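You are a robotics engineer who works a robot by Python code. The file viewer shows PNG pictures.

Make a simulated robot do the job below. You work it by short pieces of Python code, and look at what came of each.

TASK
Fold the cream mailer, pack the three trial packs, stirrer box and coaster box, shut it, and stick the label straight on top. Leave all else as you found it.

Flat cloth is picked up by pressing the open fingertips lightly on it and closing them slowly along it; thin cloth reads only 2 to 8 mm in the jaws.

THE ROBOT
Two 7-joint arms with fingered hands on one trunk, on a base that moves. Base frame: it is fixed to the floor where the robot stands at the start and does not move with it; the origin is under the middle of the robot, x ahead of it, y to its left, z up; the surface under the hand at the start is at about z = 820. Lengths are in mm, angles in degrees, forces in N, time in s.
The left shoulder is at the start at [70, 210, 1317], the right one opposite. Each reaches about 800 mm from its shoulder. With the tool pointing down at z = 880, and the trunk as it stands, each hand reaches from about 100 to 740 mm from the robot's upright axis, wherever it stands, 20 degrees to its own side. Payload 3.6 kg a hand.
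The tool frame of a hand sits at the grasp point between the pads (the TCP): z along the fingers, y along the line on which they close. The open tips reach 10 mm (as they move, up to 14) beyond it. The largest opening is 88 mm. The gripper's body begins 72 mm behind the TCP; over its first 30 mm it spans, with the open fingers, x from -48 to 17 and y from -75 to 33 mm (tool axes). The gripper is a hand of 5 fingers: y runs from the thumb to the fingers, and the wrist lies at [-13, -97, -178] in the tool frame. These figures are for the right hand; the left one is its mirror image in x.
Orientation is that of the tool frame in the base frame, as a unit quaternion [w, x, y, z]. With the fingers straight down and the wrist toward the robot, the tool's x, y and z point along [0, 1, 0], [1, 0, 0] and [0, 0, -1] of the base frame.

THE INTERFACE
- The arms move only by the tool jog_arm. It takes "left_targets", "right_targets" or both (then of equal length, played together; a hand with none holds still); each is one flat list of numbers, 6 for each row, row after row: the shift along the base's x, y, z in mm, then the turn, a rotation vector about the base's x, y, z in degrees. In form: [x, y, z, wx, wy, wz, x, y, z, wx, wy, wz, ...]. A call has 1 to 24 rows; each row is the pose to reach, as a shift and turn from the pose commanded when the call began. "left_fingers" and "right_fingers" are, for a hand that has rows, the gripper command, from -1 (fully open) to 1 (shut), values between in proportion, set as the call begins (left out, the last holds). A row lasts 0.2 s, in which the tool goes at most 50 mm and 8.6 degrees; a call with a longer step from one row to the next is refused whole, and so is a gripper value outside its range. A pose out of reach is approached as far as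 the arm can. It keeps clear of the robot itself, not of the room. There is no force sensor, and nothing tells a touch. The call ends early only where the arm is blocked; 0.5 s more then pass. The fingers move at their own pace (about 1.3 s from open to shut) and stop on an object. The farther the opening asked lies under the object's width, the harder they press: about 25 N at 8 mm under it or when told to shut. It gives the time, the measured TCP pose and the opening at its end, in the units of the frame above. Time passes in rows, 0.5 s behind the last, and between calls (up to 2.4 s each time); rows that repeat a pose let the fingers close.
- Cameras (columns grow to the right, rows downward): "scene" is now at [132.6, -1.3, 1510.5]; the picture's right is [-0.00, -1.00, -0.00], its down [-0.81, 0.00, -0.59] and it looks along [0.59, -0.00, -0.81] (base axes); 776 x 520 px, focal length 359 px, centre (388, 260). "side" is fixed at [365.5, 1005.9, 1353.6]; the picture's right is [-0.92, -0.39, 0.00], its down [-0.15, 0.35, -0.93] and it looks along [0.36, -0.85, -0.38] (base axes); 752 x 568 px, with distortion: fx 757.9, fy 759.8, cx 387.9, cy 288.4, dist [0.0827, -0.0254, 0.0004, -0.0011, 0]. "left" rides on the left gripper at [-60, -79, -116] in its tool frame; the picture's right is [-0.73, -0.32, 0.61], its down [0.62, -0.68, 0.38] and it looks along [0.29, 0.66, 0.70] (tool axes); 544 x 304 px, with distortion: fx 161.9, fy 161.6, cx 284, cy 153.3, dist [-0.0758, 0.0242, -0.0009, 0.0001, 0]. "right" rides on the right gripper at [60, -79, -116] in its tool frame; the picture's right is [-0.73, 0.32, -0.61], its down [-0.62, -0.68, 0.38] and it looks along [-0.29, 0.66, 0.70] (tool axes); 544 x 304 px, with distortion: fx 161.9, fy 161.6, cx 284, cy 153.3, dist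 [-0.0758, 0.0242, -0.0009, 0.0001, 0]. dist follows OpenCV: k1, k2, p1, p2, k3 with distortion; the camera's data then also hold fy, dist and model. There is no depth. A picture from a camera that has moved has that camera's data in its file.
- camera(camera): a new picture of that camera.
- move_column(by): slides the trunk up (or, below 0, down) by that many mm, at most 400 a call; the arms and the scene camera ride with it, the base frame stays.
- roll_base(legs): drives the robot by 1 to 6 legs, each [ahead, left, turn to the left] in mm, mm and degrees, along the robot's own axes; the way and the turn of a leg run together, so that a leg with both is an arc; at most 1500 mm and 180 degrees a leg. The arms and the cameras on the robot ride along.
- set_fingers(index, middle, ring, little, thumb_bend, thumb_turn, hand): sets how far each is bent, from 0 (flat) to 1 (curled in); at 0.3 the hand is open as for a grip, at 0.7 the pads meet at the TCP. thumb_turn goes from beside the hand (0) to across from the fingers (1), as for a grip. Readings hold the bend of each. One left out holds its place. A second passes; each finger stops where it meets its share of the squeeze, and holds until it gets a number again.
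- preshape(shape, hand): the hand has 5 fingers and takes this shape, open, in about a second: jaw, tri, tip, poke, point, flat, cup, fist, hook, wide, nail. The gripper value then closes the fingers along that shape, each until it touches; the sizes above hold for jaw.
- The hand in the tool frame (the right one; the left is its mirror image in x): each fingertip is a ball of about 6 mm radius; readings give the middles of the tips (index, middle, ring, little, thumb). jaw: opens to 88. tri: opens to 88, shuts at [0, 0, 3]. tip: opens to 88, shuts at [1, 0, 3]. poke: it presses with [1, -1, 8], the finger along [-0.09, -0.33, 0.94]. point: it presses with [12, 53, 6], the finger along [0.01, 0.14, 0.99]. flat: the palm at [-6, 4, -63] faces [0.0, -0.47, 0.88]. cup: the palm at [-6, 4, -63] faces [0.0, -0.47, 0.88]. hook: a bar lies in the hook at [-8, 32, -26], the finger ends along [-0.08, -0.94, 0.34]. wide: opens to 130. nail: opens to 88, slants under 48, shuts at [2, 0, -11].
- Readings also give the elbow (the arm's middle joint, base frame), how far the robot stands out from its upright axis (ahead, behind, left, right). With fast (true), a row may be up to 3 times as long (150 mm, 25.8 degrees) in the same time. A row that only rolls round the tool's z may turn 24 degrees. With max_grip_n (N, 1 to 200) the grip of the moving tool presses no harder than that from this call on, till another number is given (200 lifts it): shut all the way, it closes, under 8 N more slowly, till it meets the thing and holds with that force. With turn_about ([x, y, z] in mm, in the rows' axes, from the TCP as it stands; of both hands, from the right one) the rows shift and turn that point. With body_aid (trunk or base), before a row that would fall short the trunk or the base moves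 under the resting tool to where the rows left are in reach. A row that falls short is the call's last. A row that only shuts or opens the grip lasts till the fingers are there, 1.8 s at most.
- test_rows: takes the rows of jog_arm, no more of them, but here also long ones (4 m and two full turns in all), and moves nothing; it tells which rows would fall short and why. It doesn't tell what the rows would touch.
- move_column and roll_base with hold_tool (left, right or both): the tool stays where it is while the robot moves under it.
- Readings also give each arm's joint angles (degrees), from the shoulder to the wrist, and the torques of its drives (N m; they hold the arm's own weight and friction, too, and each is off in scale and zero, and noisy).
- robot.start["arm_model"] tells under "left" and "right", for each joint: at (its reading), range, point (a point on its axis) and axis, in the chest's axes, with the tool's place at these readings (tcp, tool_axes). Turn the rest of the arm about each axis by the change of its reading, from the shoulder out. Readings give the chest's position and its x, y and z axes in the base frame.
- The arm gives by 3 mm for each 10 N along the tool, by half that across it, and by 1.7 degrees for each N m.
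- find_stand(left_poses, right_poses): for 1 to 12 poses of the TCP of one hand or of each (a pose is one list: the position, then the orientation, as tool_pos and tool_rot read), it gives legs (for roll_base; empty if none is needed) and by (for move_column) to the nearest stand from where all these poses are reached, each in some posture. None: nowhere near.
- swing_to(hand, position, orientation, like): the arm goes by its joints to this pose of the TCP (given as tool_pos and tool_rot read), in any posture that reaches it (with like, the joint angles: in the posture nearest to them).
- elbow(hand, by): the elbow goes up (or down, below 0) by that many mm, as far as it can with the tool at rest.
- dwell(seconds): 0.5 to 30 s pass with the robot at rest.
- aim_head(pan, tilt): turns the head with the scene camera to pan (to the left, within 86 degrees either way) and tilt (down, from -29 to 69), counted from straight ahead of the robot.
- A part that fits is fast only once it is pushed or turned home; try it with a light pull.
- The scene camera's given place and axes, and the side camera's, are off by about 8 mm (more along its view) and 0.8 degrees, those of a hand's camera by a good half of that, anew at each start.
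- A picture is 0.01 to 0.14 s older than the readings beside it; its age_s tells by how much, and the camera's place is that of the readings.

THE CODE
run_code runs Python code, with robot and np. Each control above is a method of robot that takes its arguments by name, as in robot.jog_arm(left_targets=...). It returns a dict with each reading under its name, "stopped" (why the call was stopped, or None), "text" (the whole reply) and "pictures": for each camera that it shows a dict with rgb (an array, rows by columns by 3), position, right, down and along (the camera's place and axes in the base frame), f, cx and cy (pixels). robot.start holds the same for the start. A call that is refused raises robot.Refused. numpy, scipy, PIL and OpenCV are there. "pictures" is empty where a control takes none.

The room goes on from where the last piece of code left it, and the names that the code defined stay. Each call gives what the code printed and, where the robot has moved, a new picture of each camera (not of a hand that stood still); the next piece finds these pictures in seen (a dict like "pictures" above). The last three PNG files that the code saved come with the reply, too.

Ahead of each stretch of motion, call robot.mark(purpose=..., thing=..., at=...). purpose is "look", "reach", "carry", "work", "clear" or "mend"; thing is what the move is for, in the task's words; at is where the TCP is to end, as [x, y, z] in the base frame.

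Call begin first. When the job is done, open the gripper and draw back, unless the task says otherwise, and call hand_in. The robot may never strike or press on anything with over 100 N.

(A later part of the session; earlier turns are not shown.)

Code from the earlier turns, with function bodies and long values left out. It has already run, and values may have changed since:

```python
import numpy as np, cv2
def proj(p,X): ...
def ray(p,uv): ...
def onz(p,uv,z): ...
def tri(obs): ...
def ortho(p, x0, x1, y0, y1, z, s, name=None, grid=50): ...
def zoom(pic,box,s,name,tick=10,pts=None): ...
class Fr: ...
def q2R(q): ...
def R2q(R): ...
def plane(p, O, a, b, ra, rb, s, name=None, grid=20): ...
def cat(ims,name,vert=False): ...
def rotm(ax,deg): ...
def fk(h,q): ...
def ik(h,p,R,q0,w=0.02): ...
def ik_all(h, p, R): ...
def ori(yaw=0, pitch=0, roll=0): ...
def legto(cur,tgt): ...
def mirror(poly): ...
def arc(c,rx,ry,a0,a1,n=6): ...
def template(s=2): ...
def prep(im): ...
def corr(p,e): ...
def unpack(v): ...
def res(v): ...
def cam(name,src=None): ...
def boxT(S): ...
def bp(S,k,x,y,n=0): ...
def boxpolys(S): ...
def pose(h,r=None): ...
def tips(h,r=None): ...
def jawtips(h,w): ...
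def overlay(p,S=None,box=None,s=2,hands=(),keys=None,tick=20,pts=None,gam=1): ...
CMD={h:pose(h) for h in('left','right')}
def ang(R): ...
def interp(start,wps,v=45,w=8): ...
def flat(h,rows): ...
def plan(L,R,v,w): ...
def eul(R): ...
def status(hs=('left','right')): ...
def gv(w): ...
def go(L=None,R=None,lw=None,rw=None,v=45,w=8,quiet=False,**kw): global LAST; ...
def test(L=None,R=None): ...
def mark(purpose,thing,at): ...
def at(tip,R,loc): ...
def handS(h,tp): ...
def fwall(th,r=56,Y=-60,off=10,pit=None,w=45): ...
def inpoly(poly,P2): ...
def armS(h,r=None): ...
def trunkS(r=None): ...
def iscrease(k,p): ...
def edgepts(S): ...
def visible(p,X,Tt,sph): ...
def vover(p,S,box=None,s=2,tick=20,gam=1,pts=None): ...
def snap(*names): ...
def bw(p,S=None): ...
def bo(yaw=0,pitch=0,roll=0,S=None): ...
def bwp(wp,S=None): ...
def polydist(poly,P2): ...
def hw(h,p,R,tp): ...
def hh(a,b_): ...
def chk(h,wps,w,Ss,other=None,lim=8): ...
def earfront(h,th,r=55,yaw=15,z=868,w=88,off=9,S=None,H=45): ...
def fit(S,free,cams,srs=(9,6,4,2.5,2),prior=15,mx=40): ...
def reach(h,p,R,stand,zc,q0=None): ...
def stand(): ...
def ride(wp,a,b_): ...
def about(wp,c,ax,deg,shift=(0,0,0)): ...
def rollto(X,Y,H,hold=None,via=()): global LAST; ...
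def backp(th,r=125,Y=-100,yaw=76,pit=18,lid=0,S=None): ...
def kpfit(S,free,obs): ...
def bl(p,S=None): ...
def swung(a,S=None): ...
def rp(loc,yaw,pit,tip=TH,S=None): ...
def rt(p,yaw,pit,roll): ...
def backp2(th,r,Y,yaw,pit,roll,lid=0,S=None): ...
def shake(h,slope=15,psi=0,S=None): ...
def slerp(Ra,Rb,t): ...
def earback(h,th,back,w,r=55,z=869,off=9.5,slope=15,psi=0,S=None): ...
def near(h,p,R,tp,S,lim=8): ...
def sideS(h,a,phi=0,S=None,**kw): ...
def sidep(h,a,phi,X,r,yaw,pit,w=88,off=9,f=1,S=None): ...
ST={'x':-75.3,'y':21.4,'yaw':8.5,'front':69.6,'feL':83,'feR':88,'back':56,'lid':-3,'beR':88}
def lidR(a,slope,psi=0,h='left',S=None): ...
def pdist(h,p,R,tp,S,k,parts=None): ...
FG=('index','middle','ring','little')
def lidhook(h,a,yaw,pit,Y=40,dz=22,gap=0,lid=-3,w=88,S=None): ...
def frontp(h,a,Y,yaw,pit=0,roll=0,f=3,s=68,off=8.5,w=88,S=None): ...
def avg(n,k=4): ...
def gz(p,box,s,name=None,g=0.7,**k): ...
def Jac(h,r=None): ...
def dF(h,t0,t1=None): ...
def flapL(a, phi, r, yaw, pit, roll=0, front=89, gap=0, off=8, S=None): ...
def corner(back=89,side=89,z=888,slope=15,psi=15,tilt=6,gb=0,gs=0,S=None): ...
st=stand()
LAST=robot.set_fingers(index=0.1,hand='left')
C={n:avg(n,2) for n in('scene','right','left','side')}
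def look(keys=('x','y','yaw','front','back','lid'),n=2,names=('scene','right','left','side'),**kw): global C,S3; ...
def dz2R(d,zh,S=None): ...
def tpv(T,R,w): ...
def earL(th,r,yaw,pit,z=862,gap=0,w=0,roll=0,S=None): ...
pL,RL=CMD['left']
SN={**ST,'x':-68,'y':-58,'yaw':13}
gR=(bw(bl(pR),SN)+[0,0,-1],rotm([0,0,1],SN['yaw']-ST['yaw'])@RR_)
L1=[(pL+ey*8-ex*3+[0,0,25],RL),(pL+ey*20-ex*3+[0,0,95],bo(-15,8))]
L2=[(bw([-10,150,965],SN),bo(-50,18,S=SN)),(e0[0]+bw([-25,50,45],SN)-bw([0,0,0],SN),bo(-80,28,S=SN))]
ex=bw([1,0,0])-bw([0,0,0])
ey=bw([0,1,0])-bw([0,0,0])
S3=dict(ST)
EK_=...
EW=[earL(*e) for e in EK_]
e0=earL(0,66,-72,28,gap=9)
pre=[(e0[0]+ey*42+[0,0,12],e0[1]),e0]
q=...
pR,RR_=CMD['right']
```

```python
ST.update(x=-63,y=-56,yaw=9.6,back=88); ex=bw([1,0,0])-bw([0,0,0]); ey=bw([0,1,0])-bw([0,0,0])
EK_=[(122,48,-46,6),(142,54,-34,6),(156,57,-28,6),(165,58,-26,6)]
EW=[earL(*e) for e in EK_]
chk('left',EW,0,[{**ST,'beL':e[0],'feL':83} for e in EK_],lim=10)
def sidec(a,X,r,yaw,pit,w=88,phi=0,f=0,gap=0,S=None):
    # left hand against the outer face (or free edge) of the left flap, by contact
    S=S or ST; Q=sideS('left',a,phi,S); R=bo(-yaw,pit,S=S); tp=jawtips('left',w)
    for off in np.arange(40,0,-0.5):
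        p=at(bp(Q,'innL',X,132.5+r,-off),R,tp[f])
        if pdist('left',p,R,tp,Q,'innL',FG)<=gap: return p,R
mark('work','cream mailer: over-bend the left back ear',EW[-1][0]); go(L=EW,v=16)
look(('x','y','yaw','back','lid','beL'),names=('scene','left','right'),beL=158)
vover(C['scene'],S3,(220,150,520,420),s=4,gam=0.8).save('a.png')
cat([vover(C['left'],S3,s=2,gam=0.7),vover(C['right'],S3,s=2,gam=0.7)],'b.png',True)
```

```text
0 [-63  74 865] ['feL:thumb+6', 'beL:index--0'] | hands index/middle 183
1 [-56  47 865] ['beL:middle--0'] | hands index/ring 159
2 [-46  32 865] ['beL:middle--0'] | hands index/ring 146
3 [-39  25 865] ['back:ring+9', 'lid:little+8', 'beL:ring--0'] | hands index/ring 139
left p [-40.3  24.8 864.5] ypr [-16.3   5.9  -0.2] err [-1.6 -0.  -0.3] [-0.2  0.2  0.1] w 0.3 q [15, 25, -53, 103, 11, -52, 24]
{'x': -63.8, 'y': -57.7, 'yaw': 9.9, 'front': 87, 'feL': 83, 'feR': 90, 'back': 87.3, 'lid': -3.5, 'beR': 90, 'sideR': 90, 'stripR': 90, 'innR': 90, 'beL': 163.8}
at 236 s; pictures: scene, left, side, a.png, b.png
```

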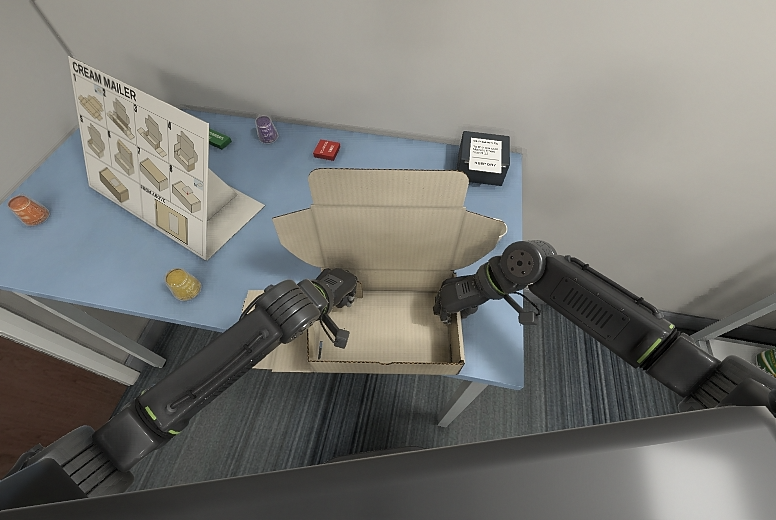

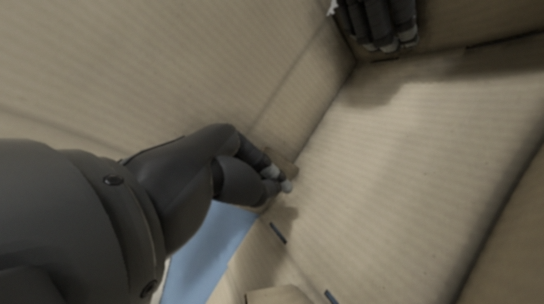

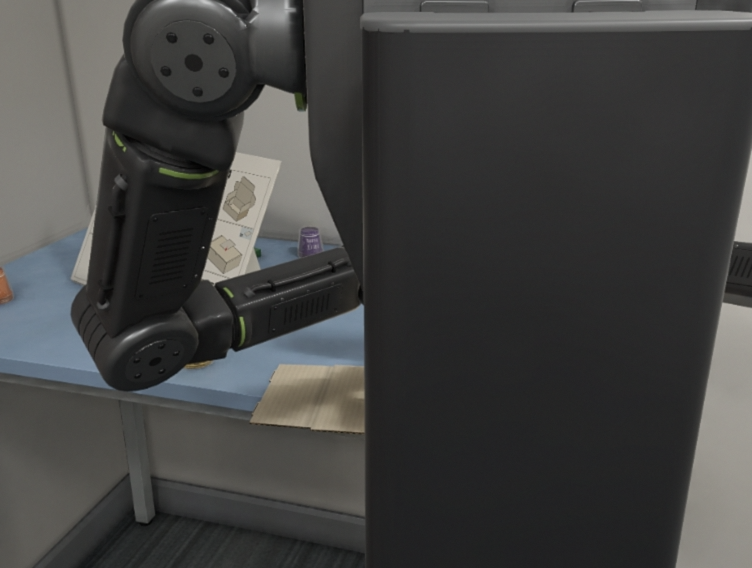

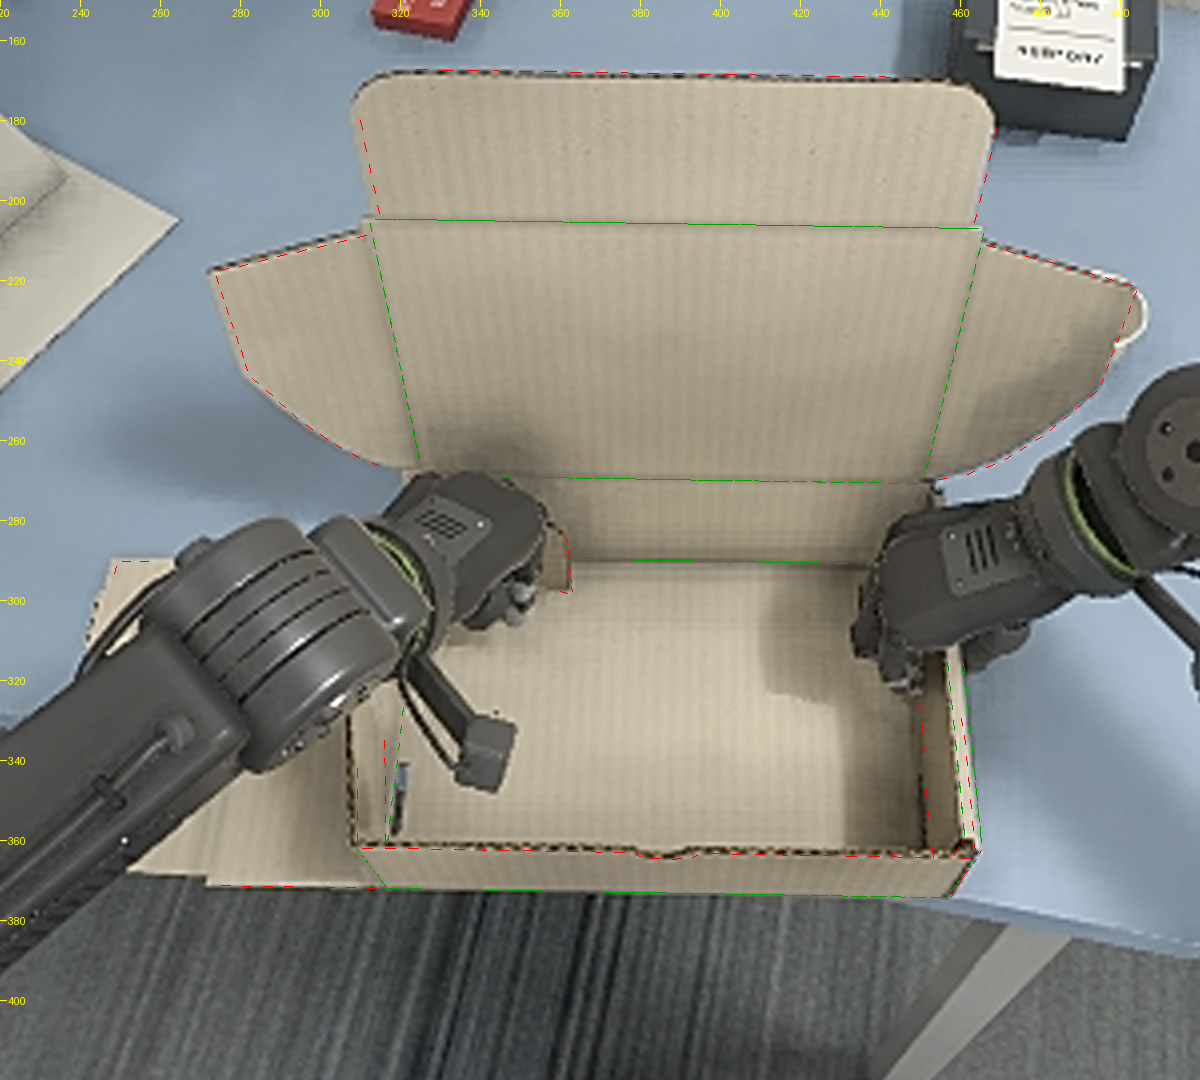

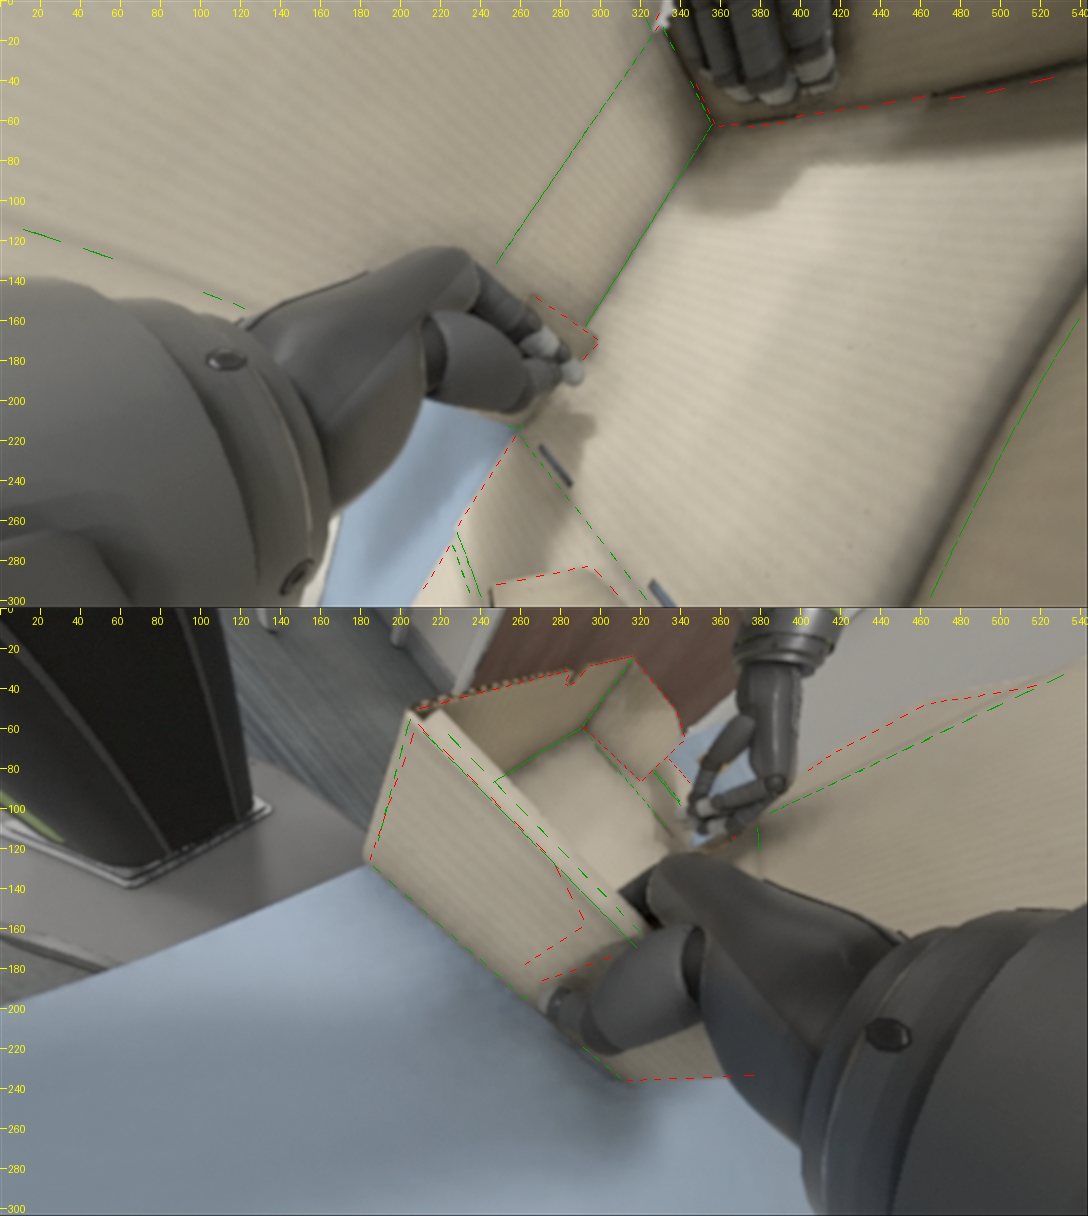

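```python
ST.update(x=-63.5,y=-57,yaw=9.9,back=87.5,beL=87); ex=bw([1,0,0])-bw([0,0,0]); ey=bw([0,1,0])-bw([0,0,0])
pL,RL=CMD['left']
en=sidec(0,-62,150,52,44,gap=3); print(np.round([bl(t) for t in en[0]+jawtips('left',88)@en[1].T]))
W1=[(pL-ex*14+ey*10+[0,0,22],RL),(bw([10,115,925]),bo(-30,10))]
W2=[(bw([-40,230,925]),bo(-42,26)),(en[0]+ey*42-ex*5+[0,0,75],bo(-50,40)),(en[0]+ey*36+[0,0,5],en[1]),en]
A1=[sidec(a,X,r,yaw,pit) for a,X,r,yaw,pit in[(8,-62,148,53,43),(20,-58,142,58,40),(35,-50,135,65,36)]]
A2=[sidec(a,X,r,yaw,pit,w=44) for a,X,r,yaw,pit in[(50,-42,130,73,33),(65,-35,127,80,30),(78,-30,126,86,27),(90,-28,125,90,25)]]
chk('left',interp(W1[-1],W2),88,ST,lim=15)
chk('left',A1,88,[sideS('left',a) for a in(8,20,35)],lim=12); chk('left',A2,44,[sideS('left',a) for a in(50,65,78,90)],lim=12)
q=LAST['left_joint angles']
for wp in W1+W2+A1+A2:
    m,q=reach('left',*wp,st,1316,q); print(round(m),q)
test(L=W1+W2+A1+A2)
```

```text
[[ -62.  282.  789.]
 [ -51.  291.  788.]
 [ -41.  301.  790.]
 [ -37.  318.  802.]
 [-103.  343.  720.]]
0 [-96  93 925] [] | hands index/middle 209
1 [-119  128  925] [] | hands index/middle 245
2 [-142  163  925] [] | hands index/middle 283
3 [-159  192  901] [] | hands index/middle 312
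4 [-176  221  878] [] | hands index/middle 343
5 [-193  251  854] [] | hands index/middle 376
6 [-210  280  831] [] | hands index/middle 411
7 [-207  277  796] [] | hands index/middle 411
8 [-204  275  761] [] | hands index/middle 414
9 [-198  239  756] ['innL:index-3'] | hands index/middle 381
0 [-197  240  785] ['innL:index--0'] | hands index/middle 375
1 [-190  236  818] ['innL:index--0'] | hands index/middle 362
2 [-176  222  855] ['innL:index--0'] | hands index/middle 340
0 [-152  194  890] ['innL:index--0'] | hands index/middle 323
1 [-137  163  917] ['innL:index--0'] | hands middle/middle 291
2 [-124  133  932] ['innL:index--0'] | hands middle/middle 260
3 [-115  105  937] ['innL:middle--0'] | hands middle/middle 232
28 [29, 35, -71, 111, 11, -53, 44]
24 [29, 45, -69, 120, 13, -49, 42]
27 [9, 70, -56, 117, 24, 0, 23]
23 [2, 60, -53, 69, 2, 58, 34]
0 [14, 38, -57, 27, -5, 81, 32]
9 [11, 40, -59, 39, -2, 72, 30]
17 [8, 48, -58, 55, -2, 64, 32]
23 [10, 56, -61, 67, -4, 58, 36]
29 [17, 62, -65, 79, -12, 52, 45]
32 [27, 63, -69, 86, -23, 49, 58]
33 [35, 61, -73, 92, -33, 48, 69]
33 [43, 58, -78, 95, -41, 48, 78]
34 [47, 55, -81, 96, -46, 47, 84]
every row is in reach
left fingertips at the last pose, as now bent (base frame): [[756.0, 205.0, 935.0], [750.0, 191.0, 937.0], [759.0, 178.0, 938.0], [765.0, 166.0, 948.0], [751.0, 198.0, 940.0]]
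at 236 s; pictures: scene, side
```

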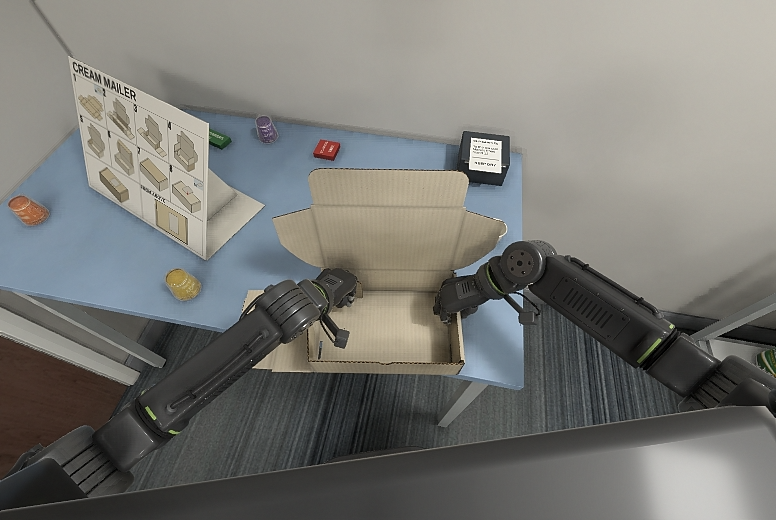

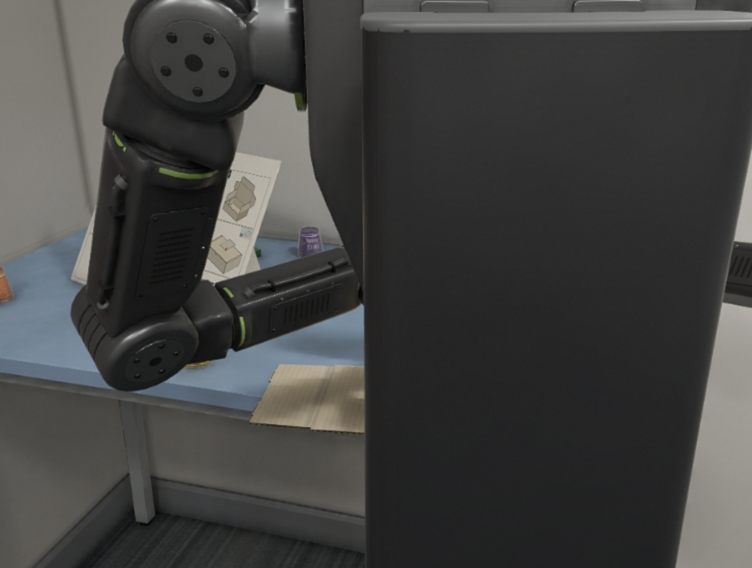

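```python
en=sidec(0,-62,158,52,42,gap=3); print(np.round([bl(t) for t in en[0]+jawtips('left',88)@en[1].T]))
W2=[(bw([-40,230,920]),bo(-42,24)),(en[0]+ey*28-ex*3+[0,0,65],bo(-50,38)),(en[0]+ey*14+[0,0,3],en[1])]
A1=[sidec(a,X,r,yaw,pit) for a,X,r,yaw,pit in[(7,-62,155,53,42),(20,-58,147,58,40),(35,-50,137,65,36)]]
chk('left',interp(W1[-1],W2+[en]),88,ST,lim=15); print([np.round(bl(p+R@jawtips('left',88)[0])).tolist() for p,R in A1])
for wp in W2+[en]: print(reach('left',*wp,st,1316,[10,50,-55,60,0,60,30]))
mark('reach','cream mailer: left side flap',en[0])
go(L=W1,quiet=True); go(L=W2,lw=88)
look(('x','y','yaw','back','lid','beL','feL'),names=('scene','left','right','side'),beL=87)
print(np.round([bl(t,S3) for t in tips('left')],1))
vover(C['scene'],S3,(160,220,480,420),s=4,gam=0.8).save('a.png')
cat([vover(C['left'],S3,s=2,gam=0.7),vover(C['side'],S3,(130,300,400,500),s=4,gam=0.7)],'b.png',True)
```

```text
[[ -62.  290.  797.]
 [ -51.  299.  796.]
 [ -41.  309.  798.]
 [ -37.  325.  810.]
 [-104.  353.  731.]]
0 [-96  93 923] [] | hands index/middle 208
1 [-119  128  922] [] | hands index/middle 244
2 [-142  163  920] [] | hands index/middle 281
3 [-159  191  898] [] | hands index/middle 309
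4 [-175  219  875] [] | hands index/middle 340
5 [-191  247  853] [] | hands index/middle 372
6 [-208  275  830] [] | hands index/middle 405
7 [-205  268  799] ['innL:index+9'] | hands index/middle 401
8 [-202  262  768] ['innL:index-12'] | hands index/middle 399
9 [-200  248  765] ['innL:index-3'] | hands index/middle 387
[[-62.0, 289.0, 821.0], [-58.0, 277.0, 853.0], [-50.0, 255.0, 885.0]]
(np.float64(26.76281915710807), [11, 70, -58, 117, 37, -2, 10])
(np.float64(27.13306190640639), [3, 61, -54, 72, 2, 54, 34])
(np.float64(10.781206660568557), [10, 45, -59, 43, -2, 70, 32])
(np.float64(13.256962326077073), [9, 44, -59, 46, -2, 68, 31])
left p [-205.3  263.7  767.3] ypr [-42.3  42.3  -0.1] err [-3.2  1.9 -0.7] [-0.3 -0.1 -0.2] w 81.5 q [20, 46, -84, 41, 18, 73, 24]
{'x': -64.0, 'y': -55.6, 'yaw': 9.8, 'front': 87, 'feL': 80.8, 'feR': 90, 'back': 87.6, 'lid': -3.2, 'beR': 90, 'sideR': 90, 'stripR': 90, 'innR': 90, 'beL': 84.4}
[[ -65.9  306.4  797.4]
 [ -53.4  312.4  798.4]
 [ -43.4  323.3  801.3]
 [ -40.6  340.8  811.8]
 [-107.3  366.4  733.5]]
at 241 s; pictures: scene, left, side, a.png, b.png
```

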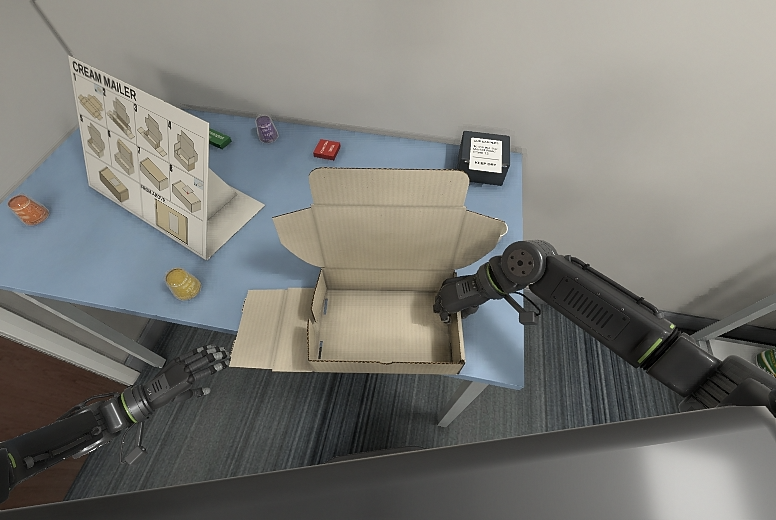

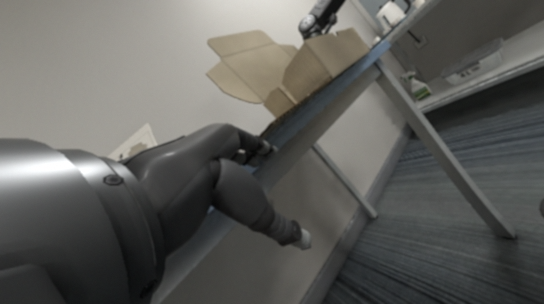

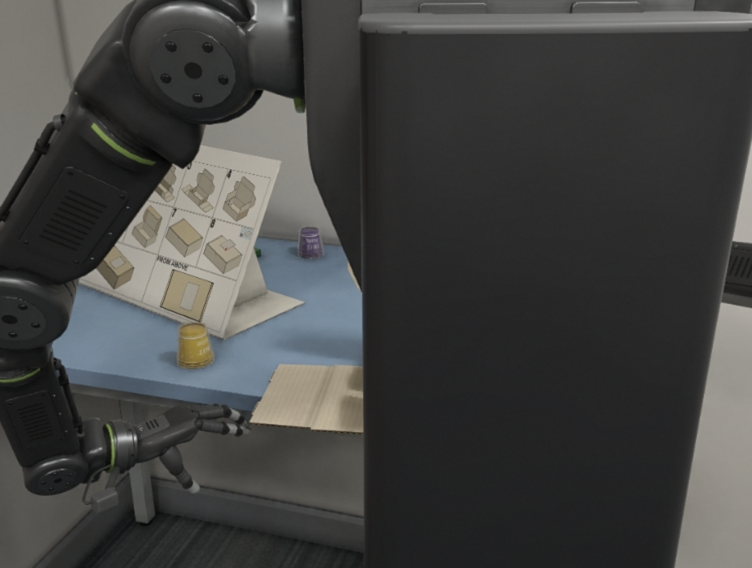

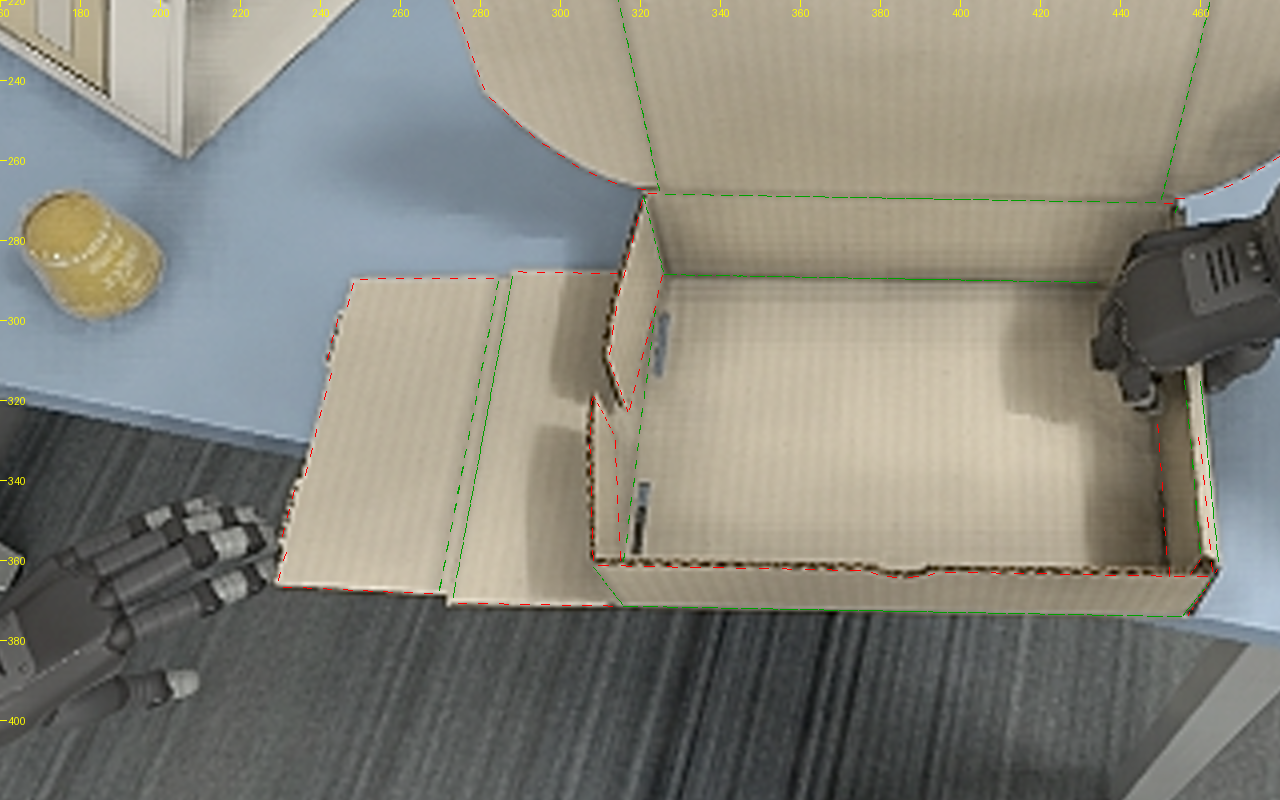

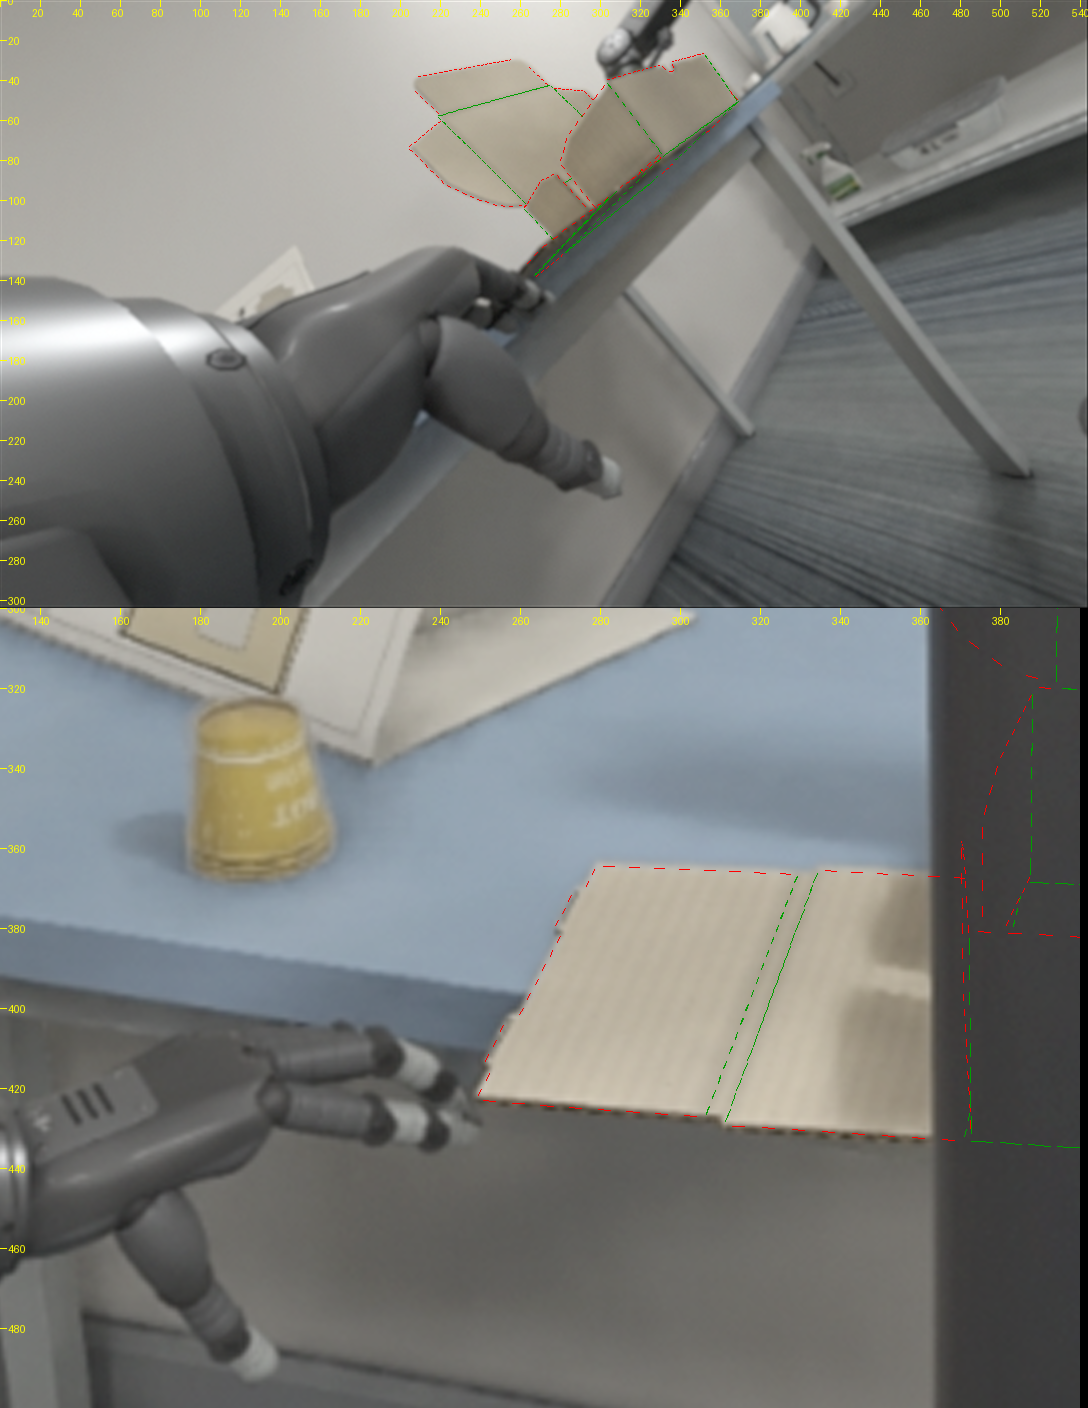

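```python
ST.update(x=-63.8,y=-56,yaw=9.8,beL=84,feL=81)
en=sidec(0,-61,156,52,42,gap=2)
A1=[sidec(a,X,r,yaw,pit) for a,X,r,yaw,pit in[(7,-61,153,53,42),(20,-58,146,58,40),(35,-50,137,65,36)]]
pR,RR_=CMD['right']
mark('work','cream mailer: raise the left side',A1[-1][0])
go(L=[(*en,20)]+[(*x,18) for x in A1],R=[(pR+[0,0,-3],RR_)])
look(('x','y','yaw','roll','z','sideL','innL','beL','feL'),names=('scene','left','right','side'),sideL=35,roll=0,z=0)
print(np.round([bl(t,S3) for t in tips('left')],1))
vover(C['scene'],S3,(160,220,480,420),s=4,gam=0.8).save('a.png')
cat([vover(C['right'],S3,s=2,gam=0.7),vover(C['side'],S3,(130,280,400,480),s=4,gam=0.7)],'b.png',True)
```

```text
left p [-177.5  225.1  858.7] ypr [-55.1  36.   -0.1] err [-1.3  1.   1.5] [-0.1  0.   0.1] w 81.5 q [33, 64, -88, 78, 4, 52, 36]
right p [ -27.7 -179.8  847.1] ypr [104.7  -0.2   0. ] err [1.3 0.5 5.1] [-0.2 -0.   0.1] w 6.8 q [11, 44, -37, 97, 76, -62, -67]
{'x': -63.7, 'y': -57.2, 'yaw': 9.7, 'front': 87, 'feL': 78.4, 'feR': 90, 'back': 87.6, 'lid': -3.2, 'beR': 90, 'sideR': 90, 'stripR': 90, 'innR': 90, 'beL': 82.5, 'sideL': 20.4, 'roll': 3.3, 'z': 9.2, 'innL': 14.8}
[[-51.9 259.  884.6]
 [-38.3 262.  885.3]
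 [-26.1 270.2 888.4]
 [-19.  285.5 900.2]
 [-81.8 332.6 829. ]]
at 244 s; pictures: scene, left, side, a.png, b.png
```

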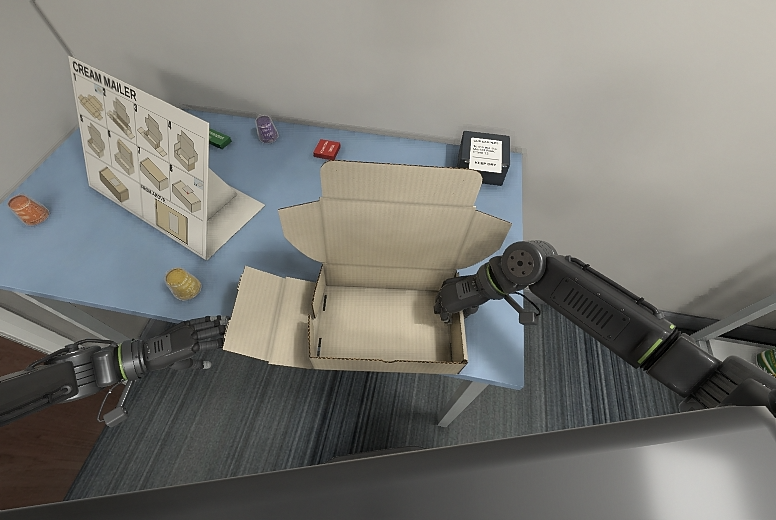

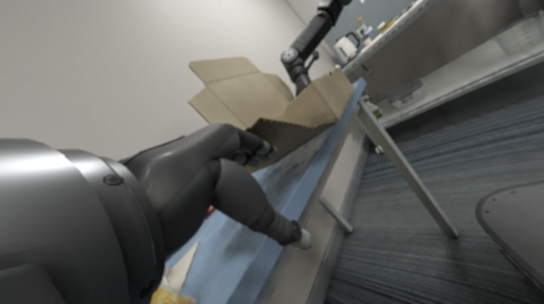

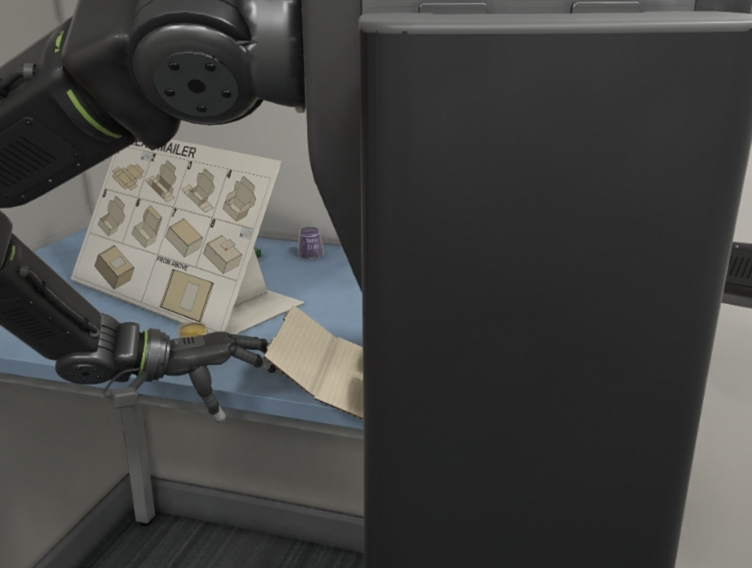

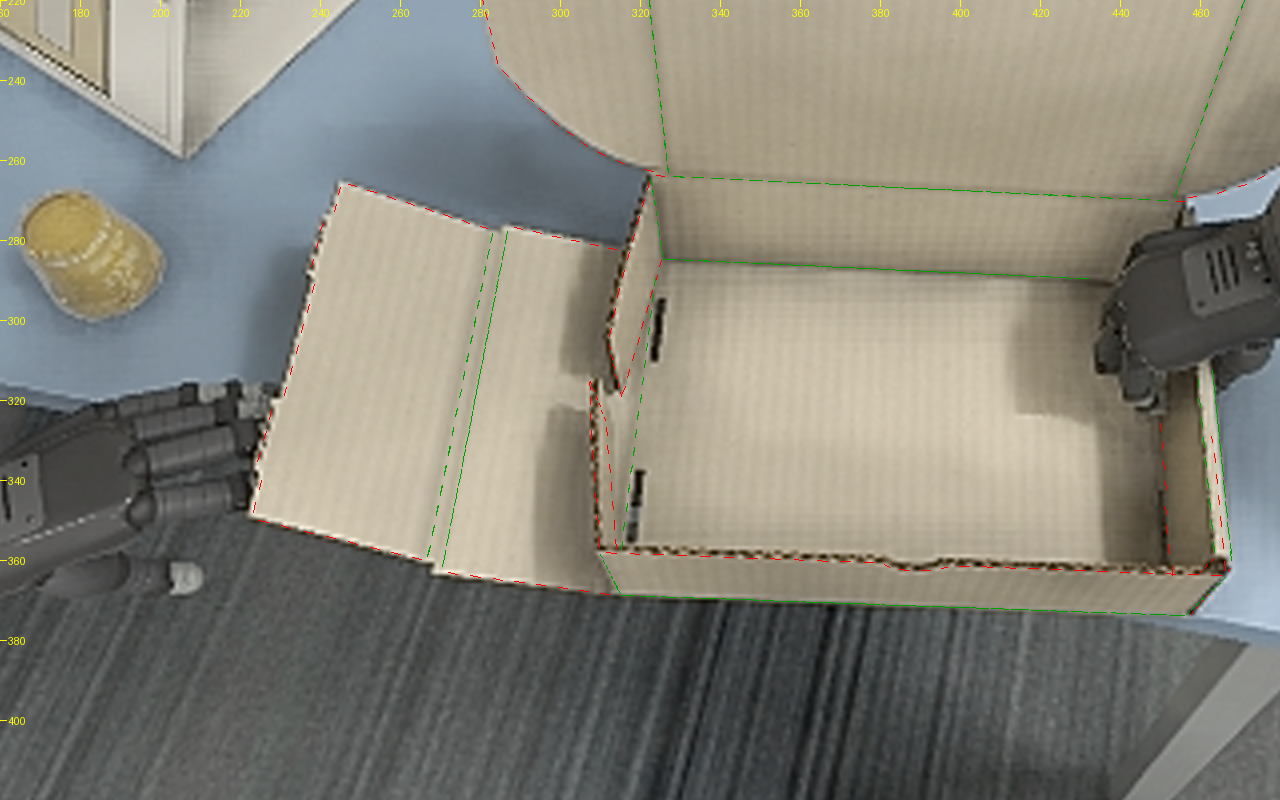

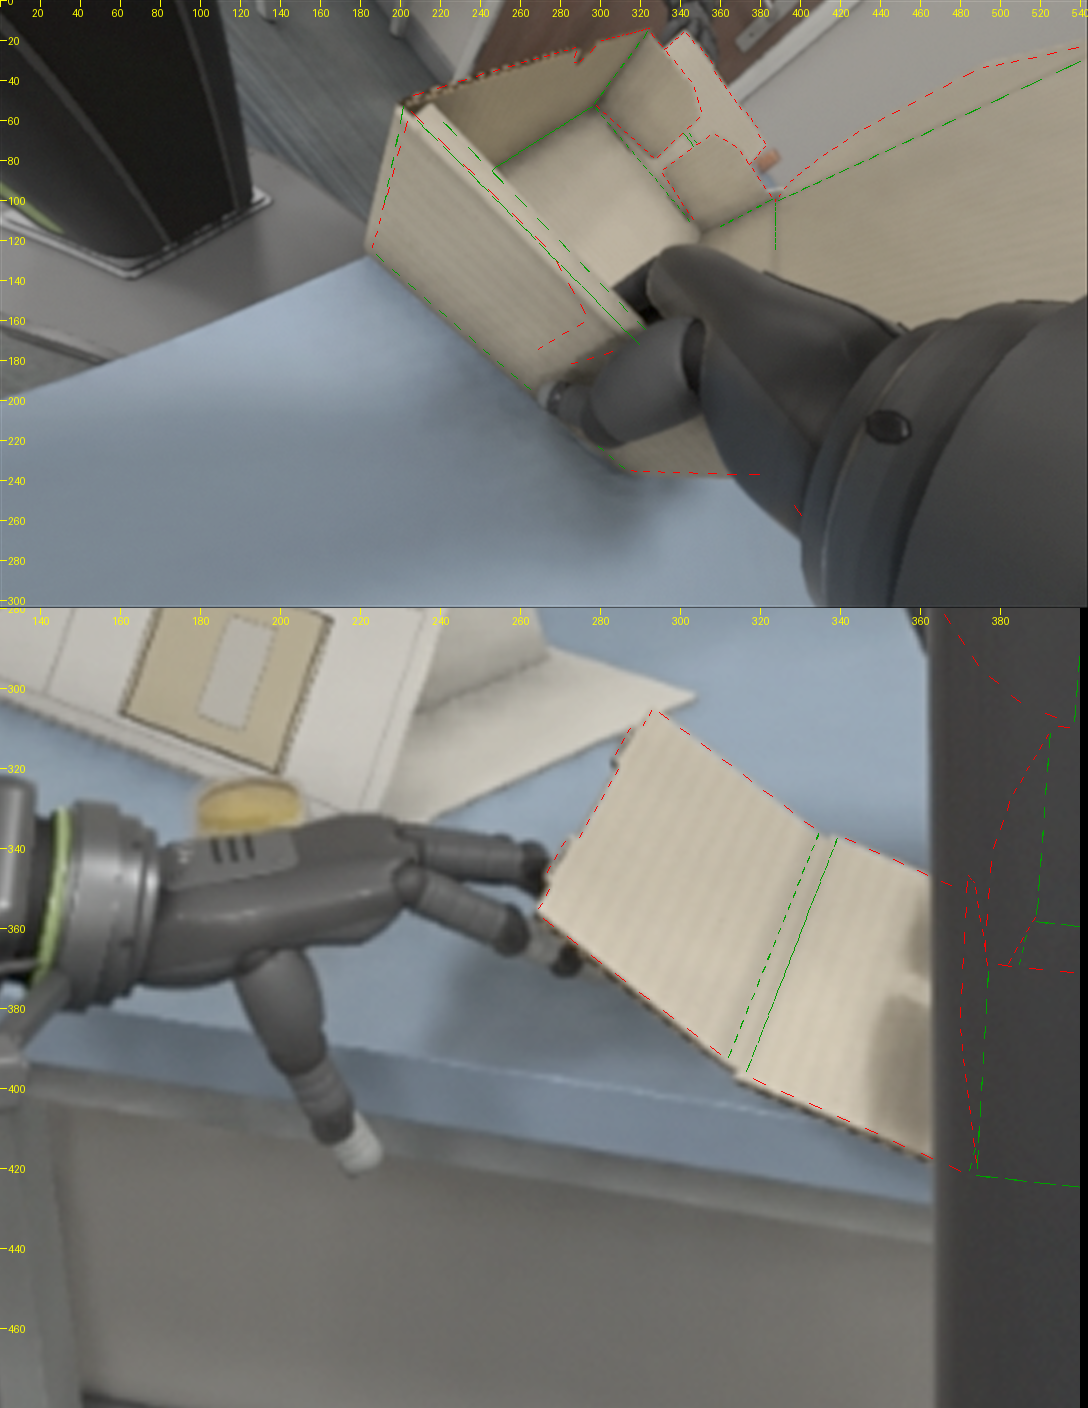

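```python
A2=[sidec(a,X,r,yaw,pit,w=w) for a,X,r,yaw,pit,w in[(45,-44,128,72,34,66),(58,-38,122,79,31,44)]]
mark('work','cream mailer: raise the left side',A2[-1][0])
go(L=A2,lw=44,v=16)
look(('x','y','yaw','roll','z','sideL','innL','beL','feL'),names=('scene','left','right','side'),sideL=48)
print(np.round([bl(t,S3) for t in tips('left')],1),LAST['left_bend'])
vover(C['scene'],S3,(160,220,480,420),s=4,gam=0.8).save('a.png')
cat([vover(C['right'],S3,(200,20,420,170),s=5,gam=0.7),vover(C['side'],S3,(130,250,400,450),s=4,gam=0.7)],'b.png',True)
```

```text
left p [-144.3  178.4  901.3] ypr [-69.1  31.2  -0.1] err [-1.7  0.7  1.6] [-0.3 -0.   0.1] w 42.5 q [49, 62, -96, 87, -14, 48, 53]
{'x': -62.3, 'y': -56.9, 'yaw': 9.8, 'front': 87, 'feL': 82.3, 'feR': 90, 'back': 87.6, 'lid': -3.2, 'beR': 90, 'sideR': 90, 'stripR': 90, 'innR': 90, 'beL': 81.8, 'sideL': 27.9, 'roll': 12.1, 'z': 30.5, 'innL': 6.8}
[[-40.3 220.2 914.1]
 [-27.  223.1 912.2]
 [-14.1 226.8 916.2]
 [ -2.  232.5 924.8]
 [-44.7 268.  884.1]] [0.5, 0.51, 0.5, 0.5, 0.52, 1.0]
at 246 s; pictures: scene, left, side, a.png, b.png
```

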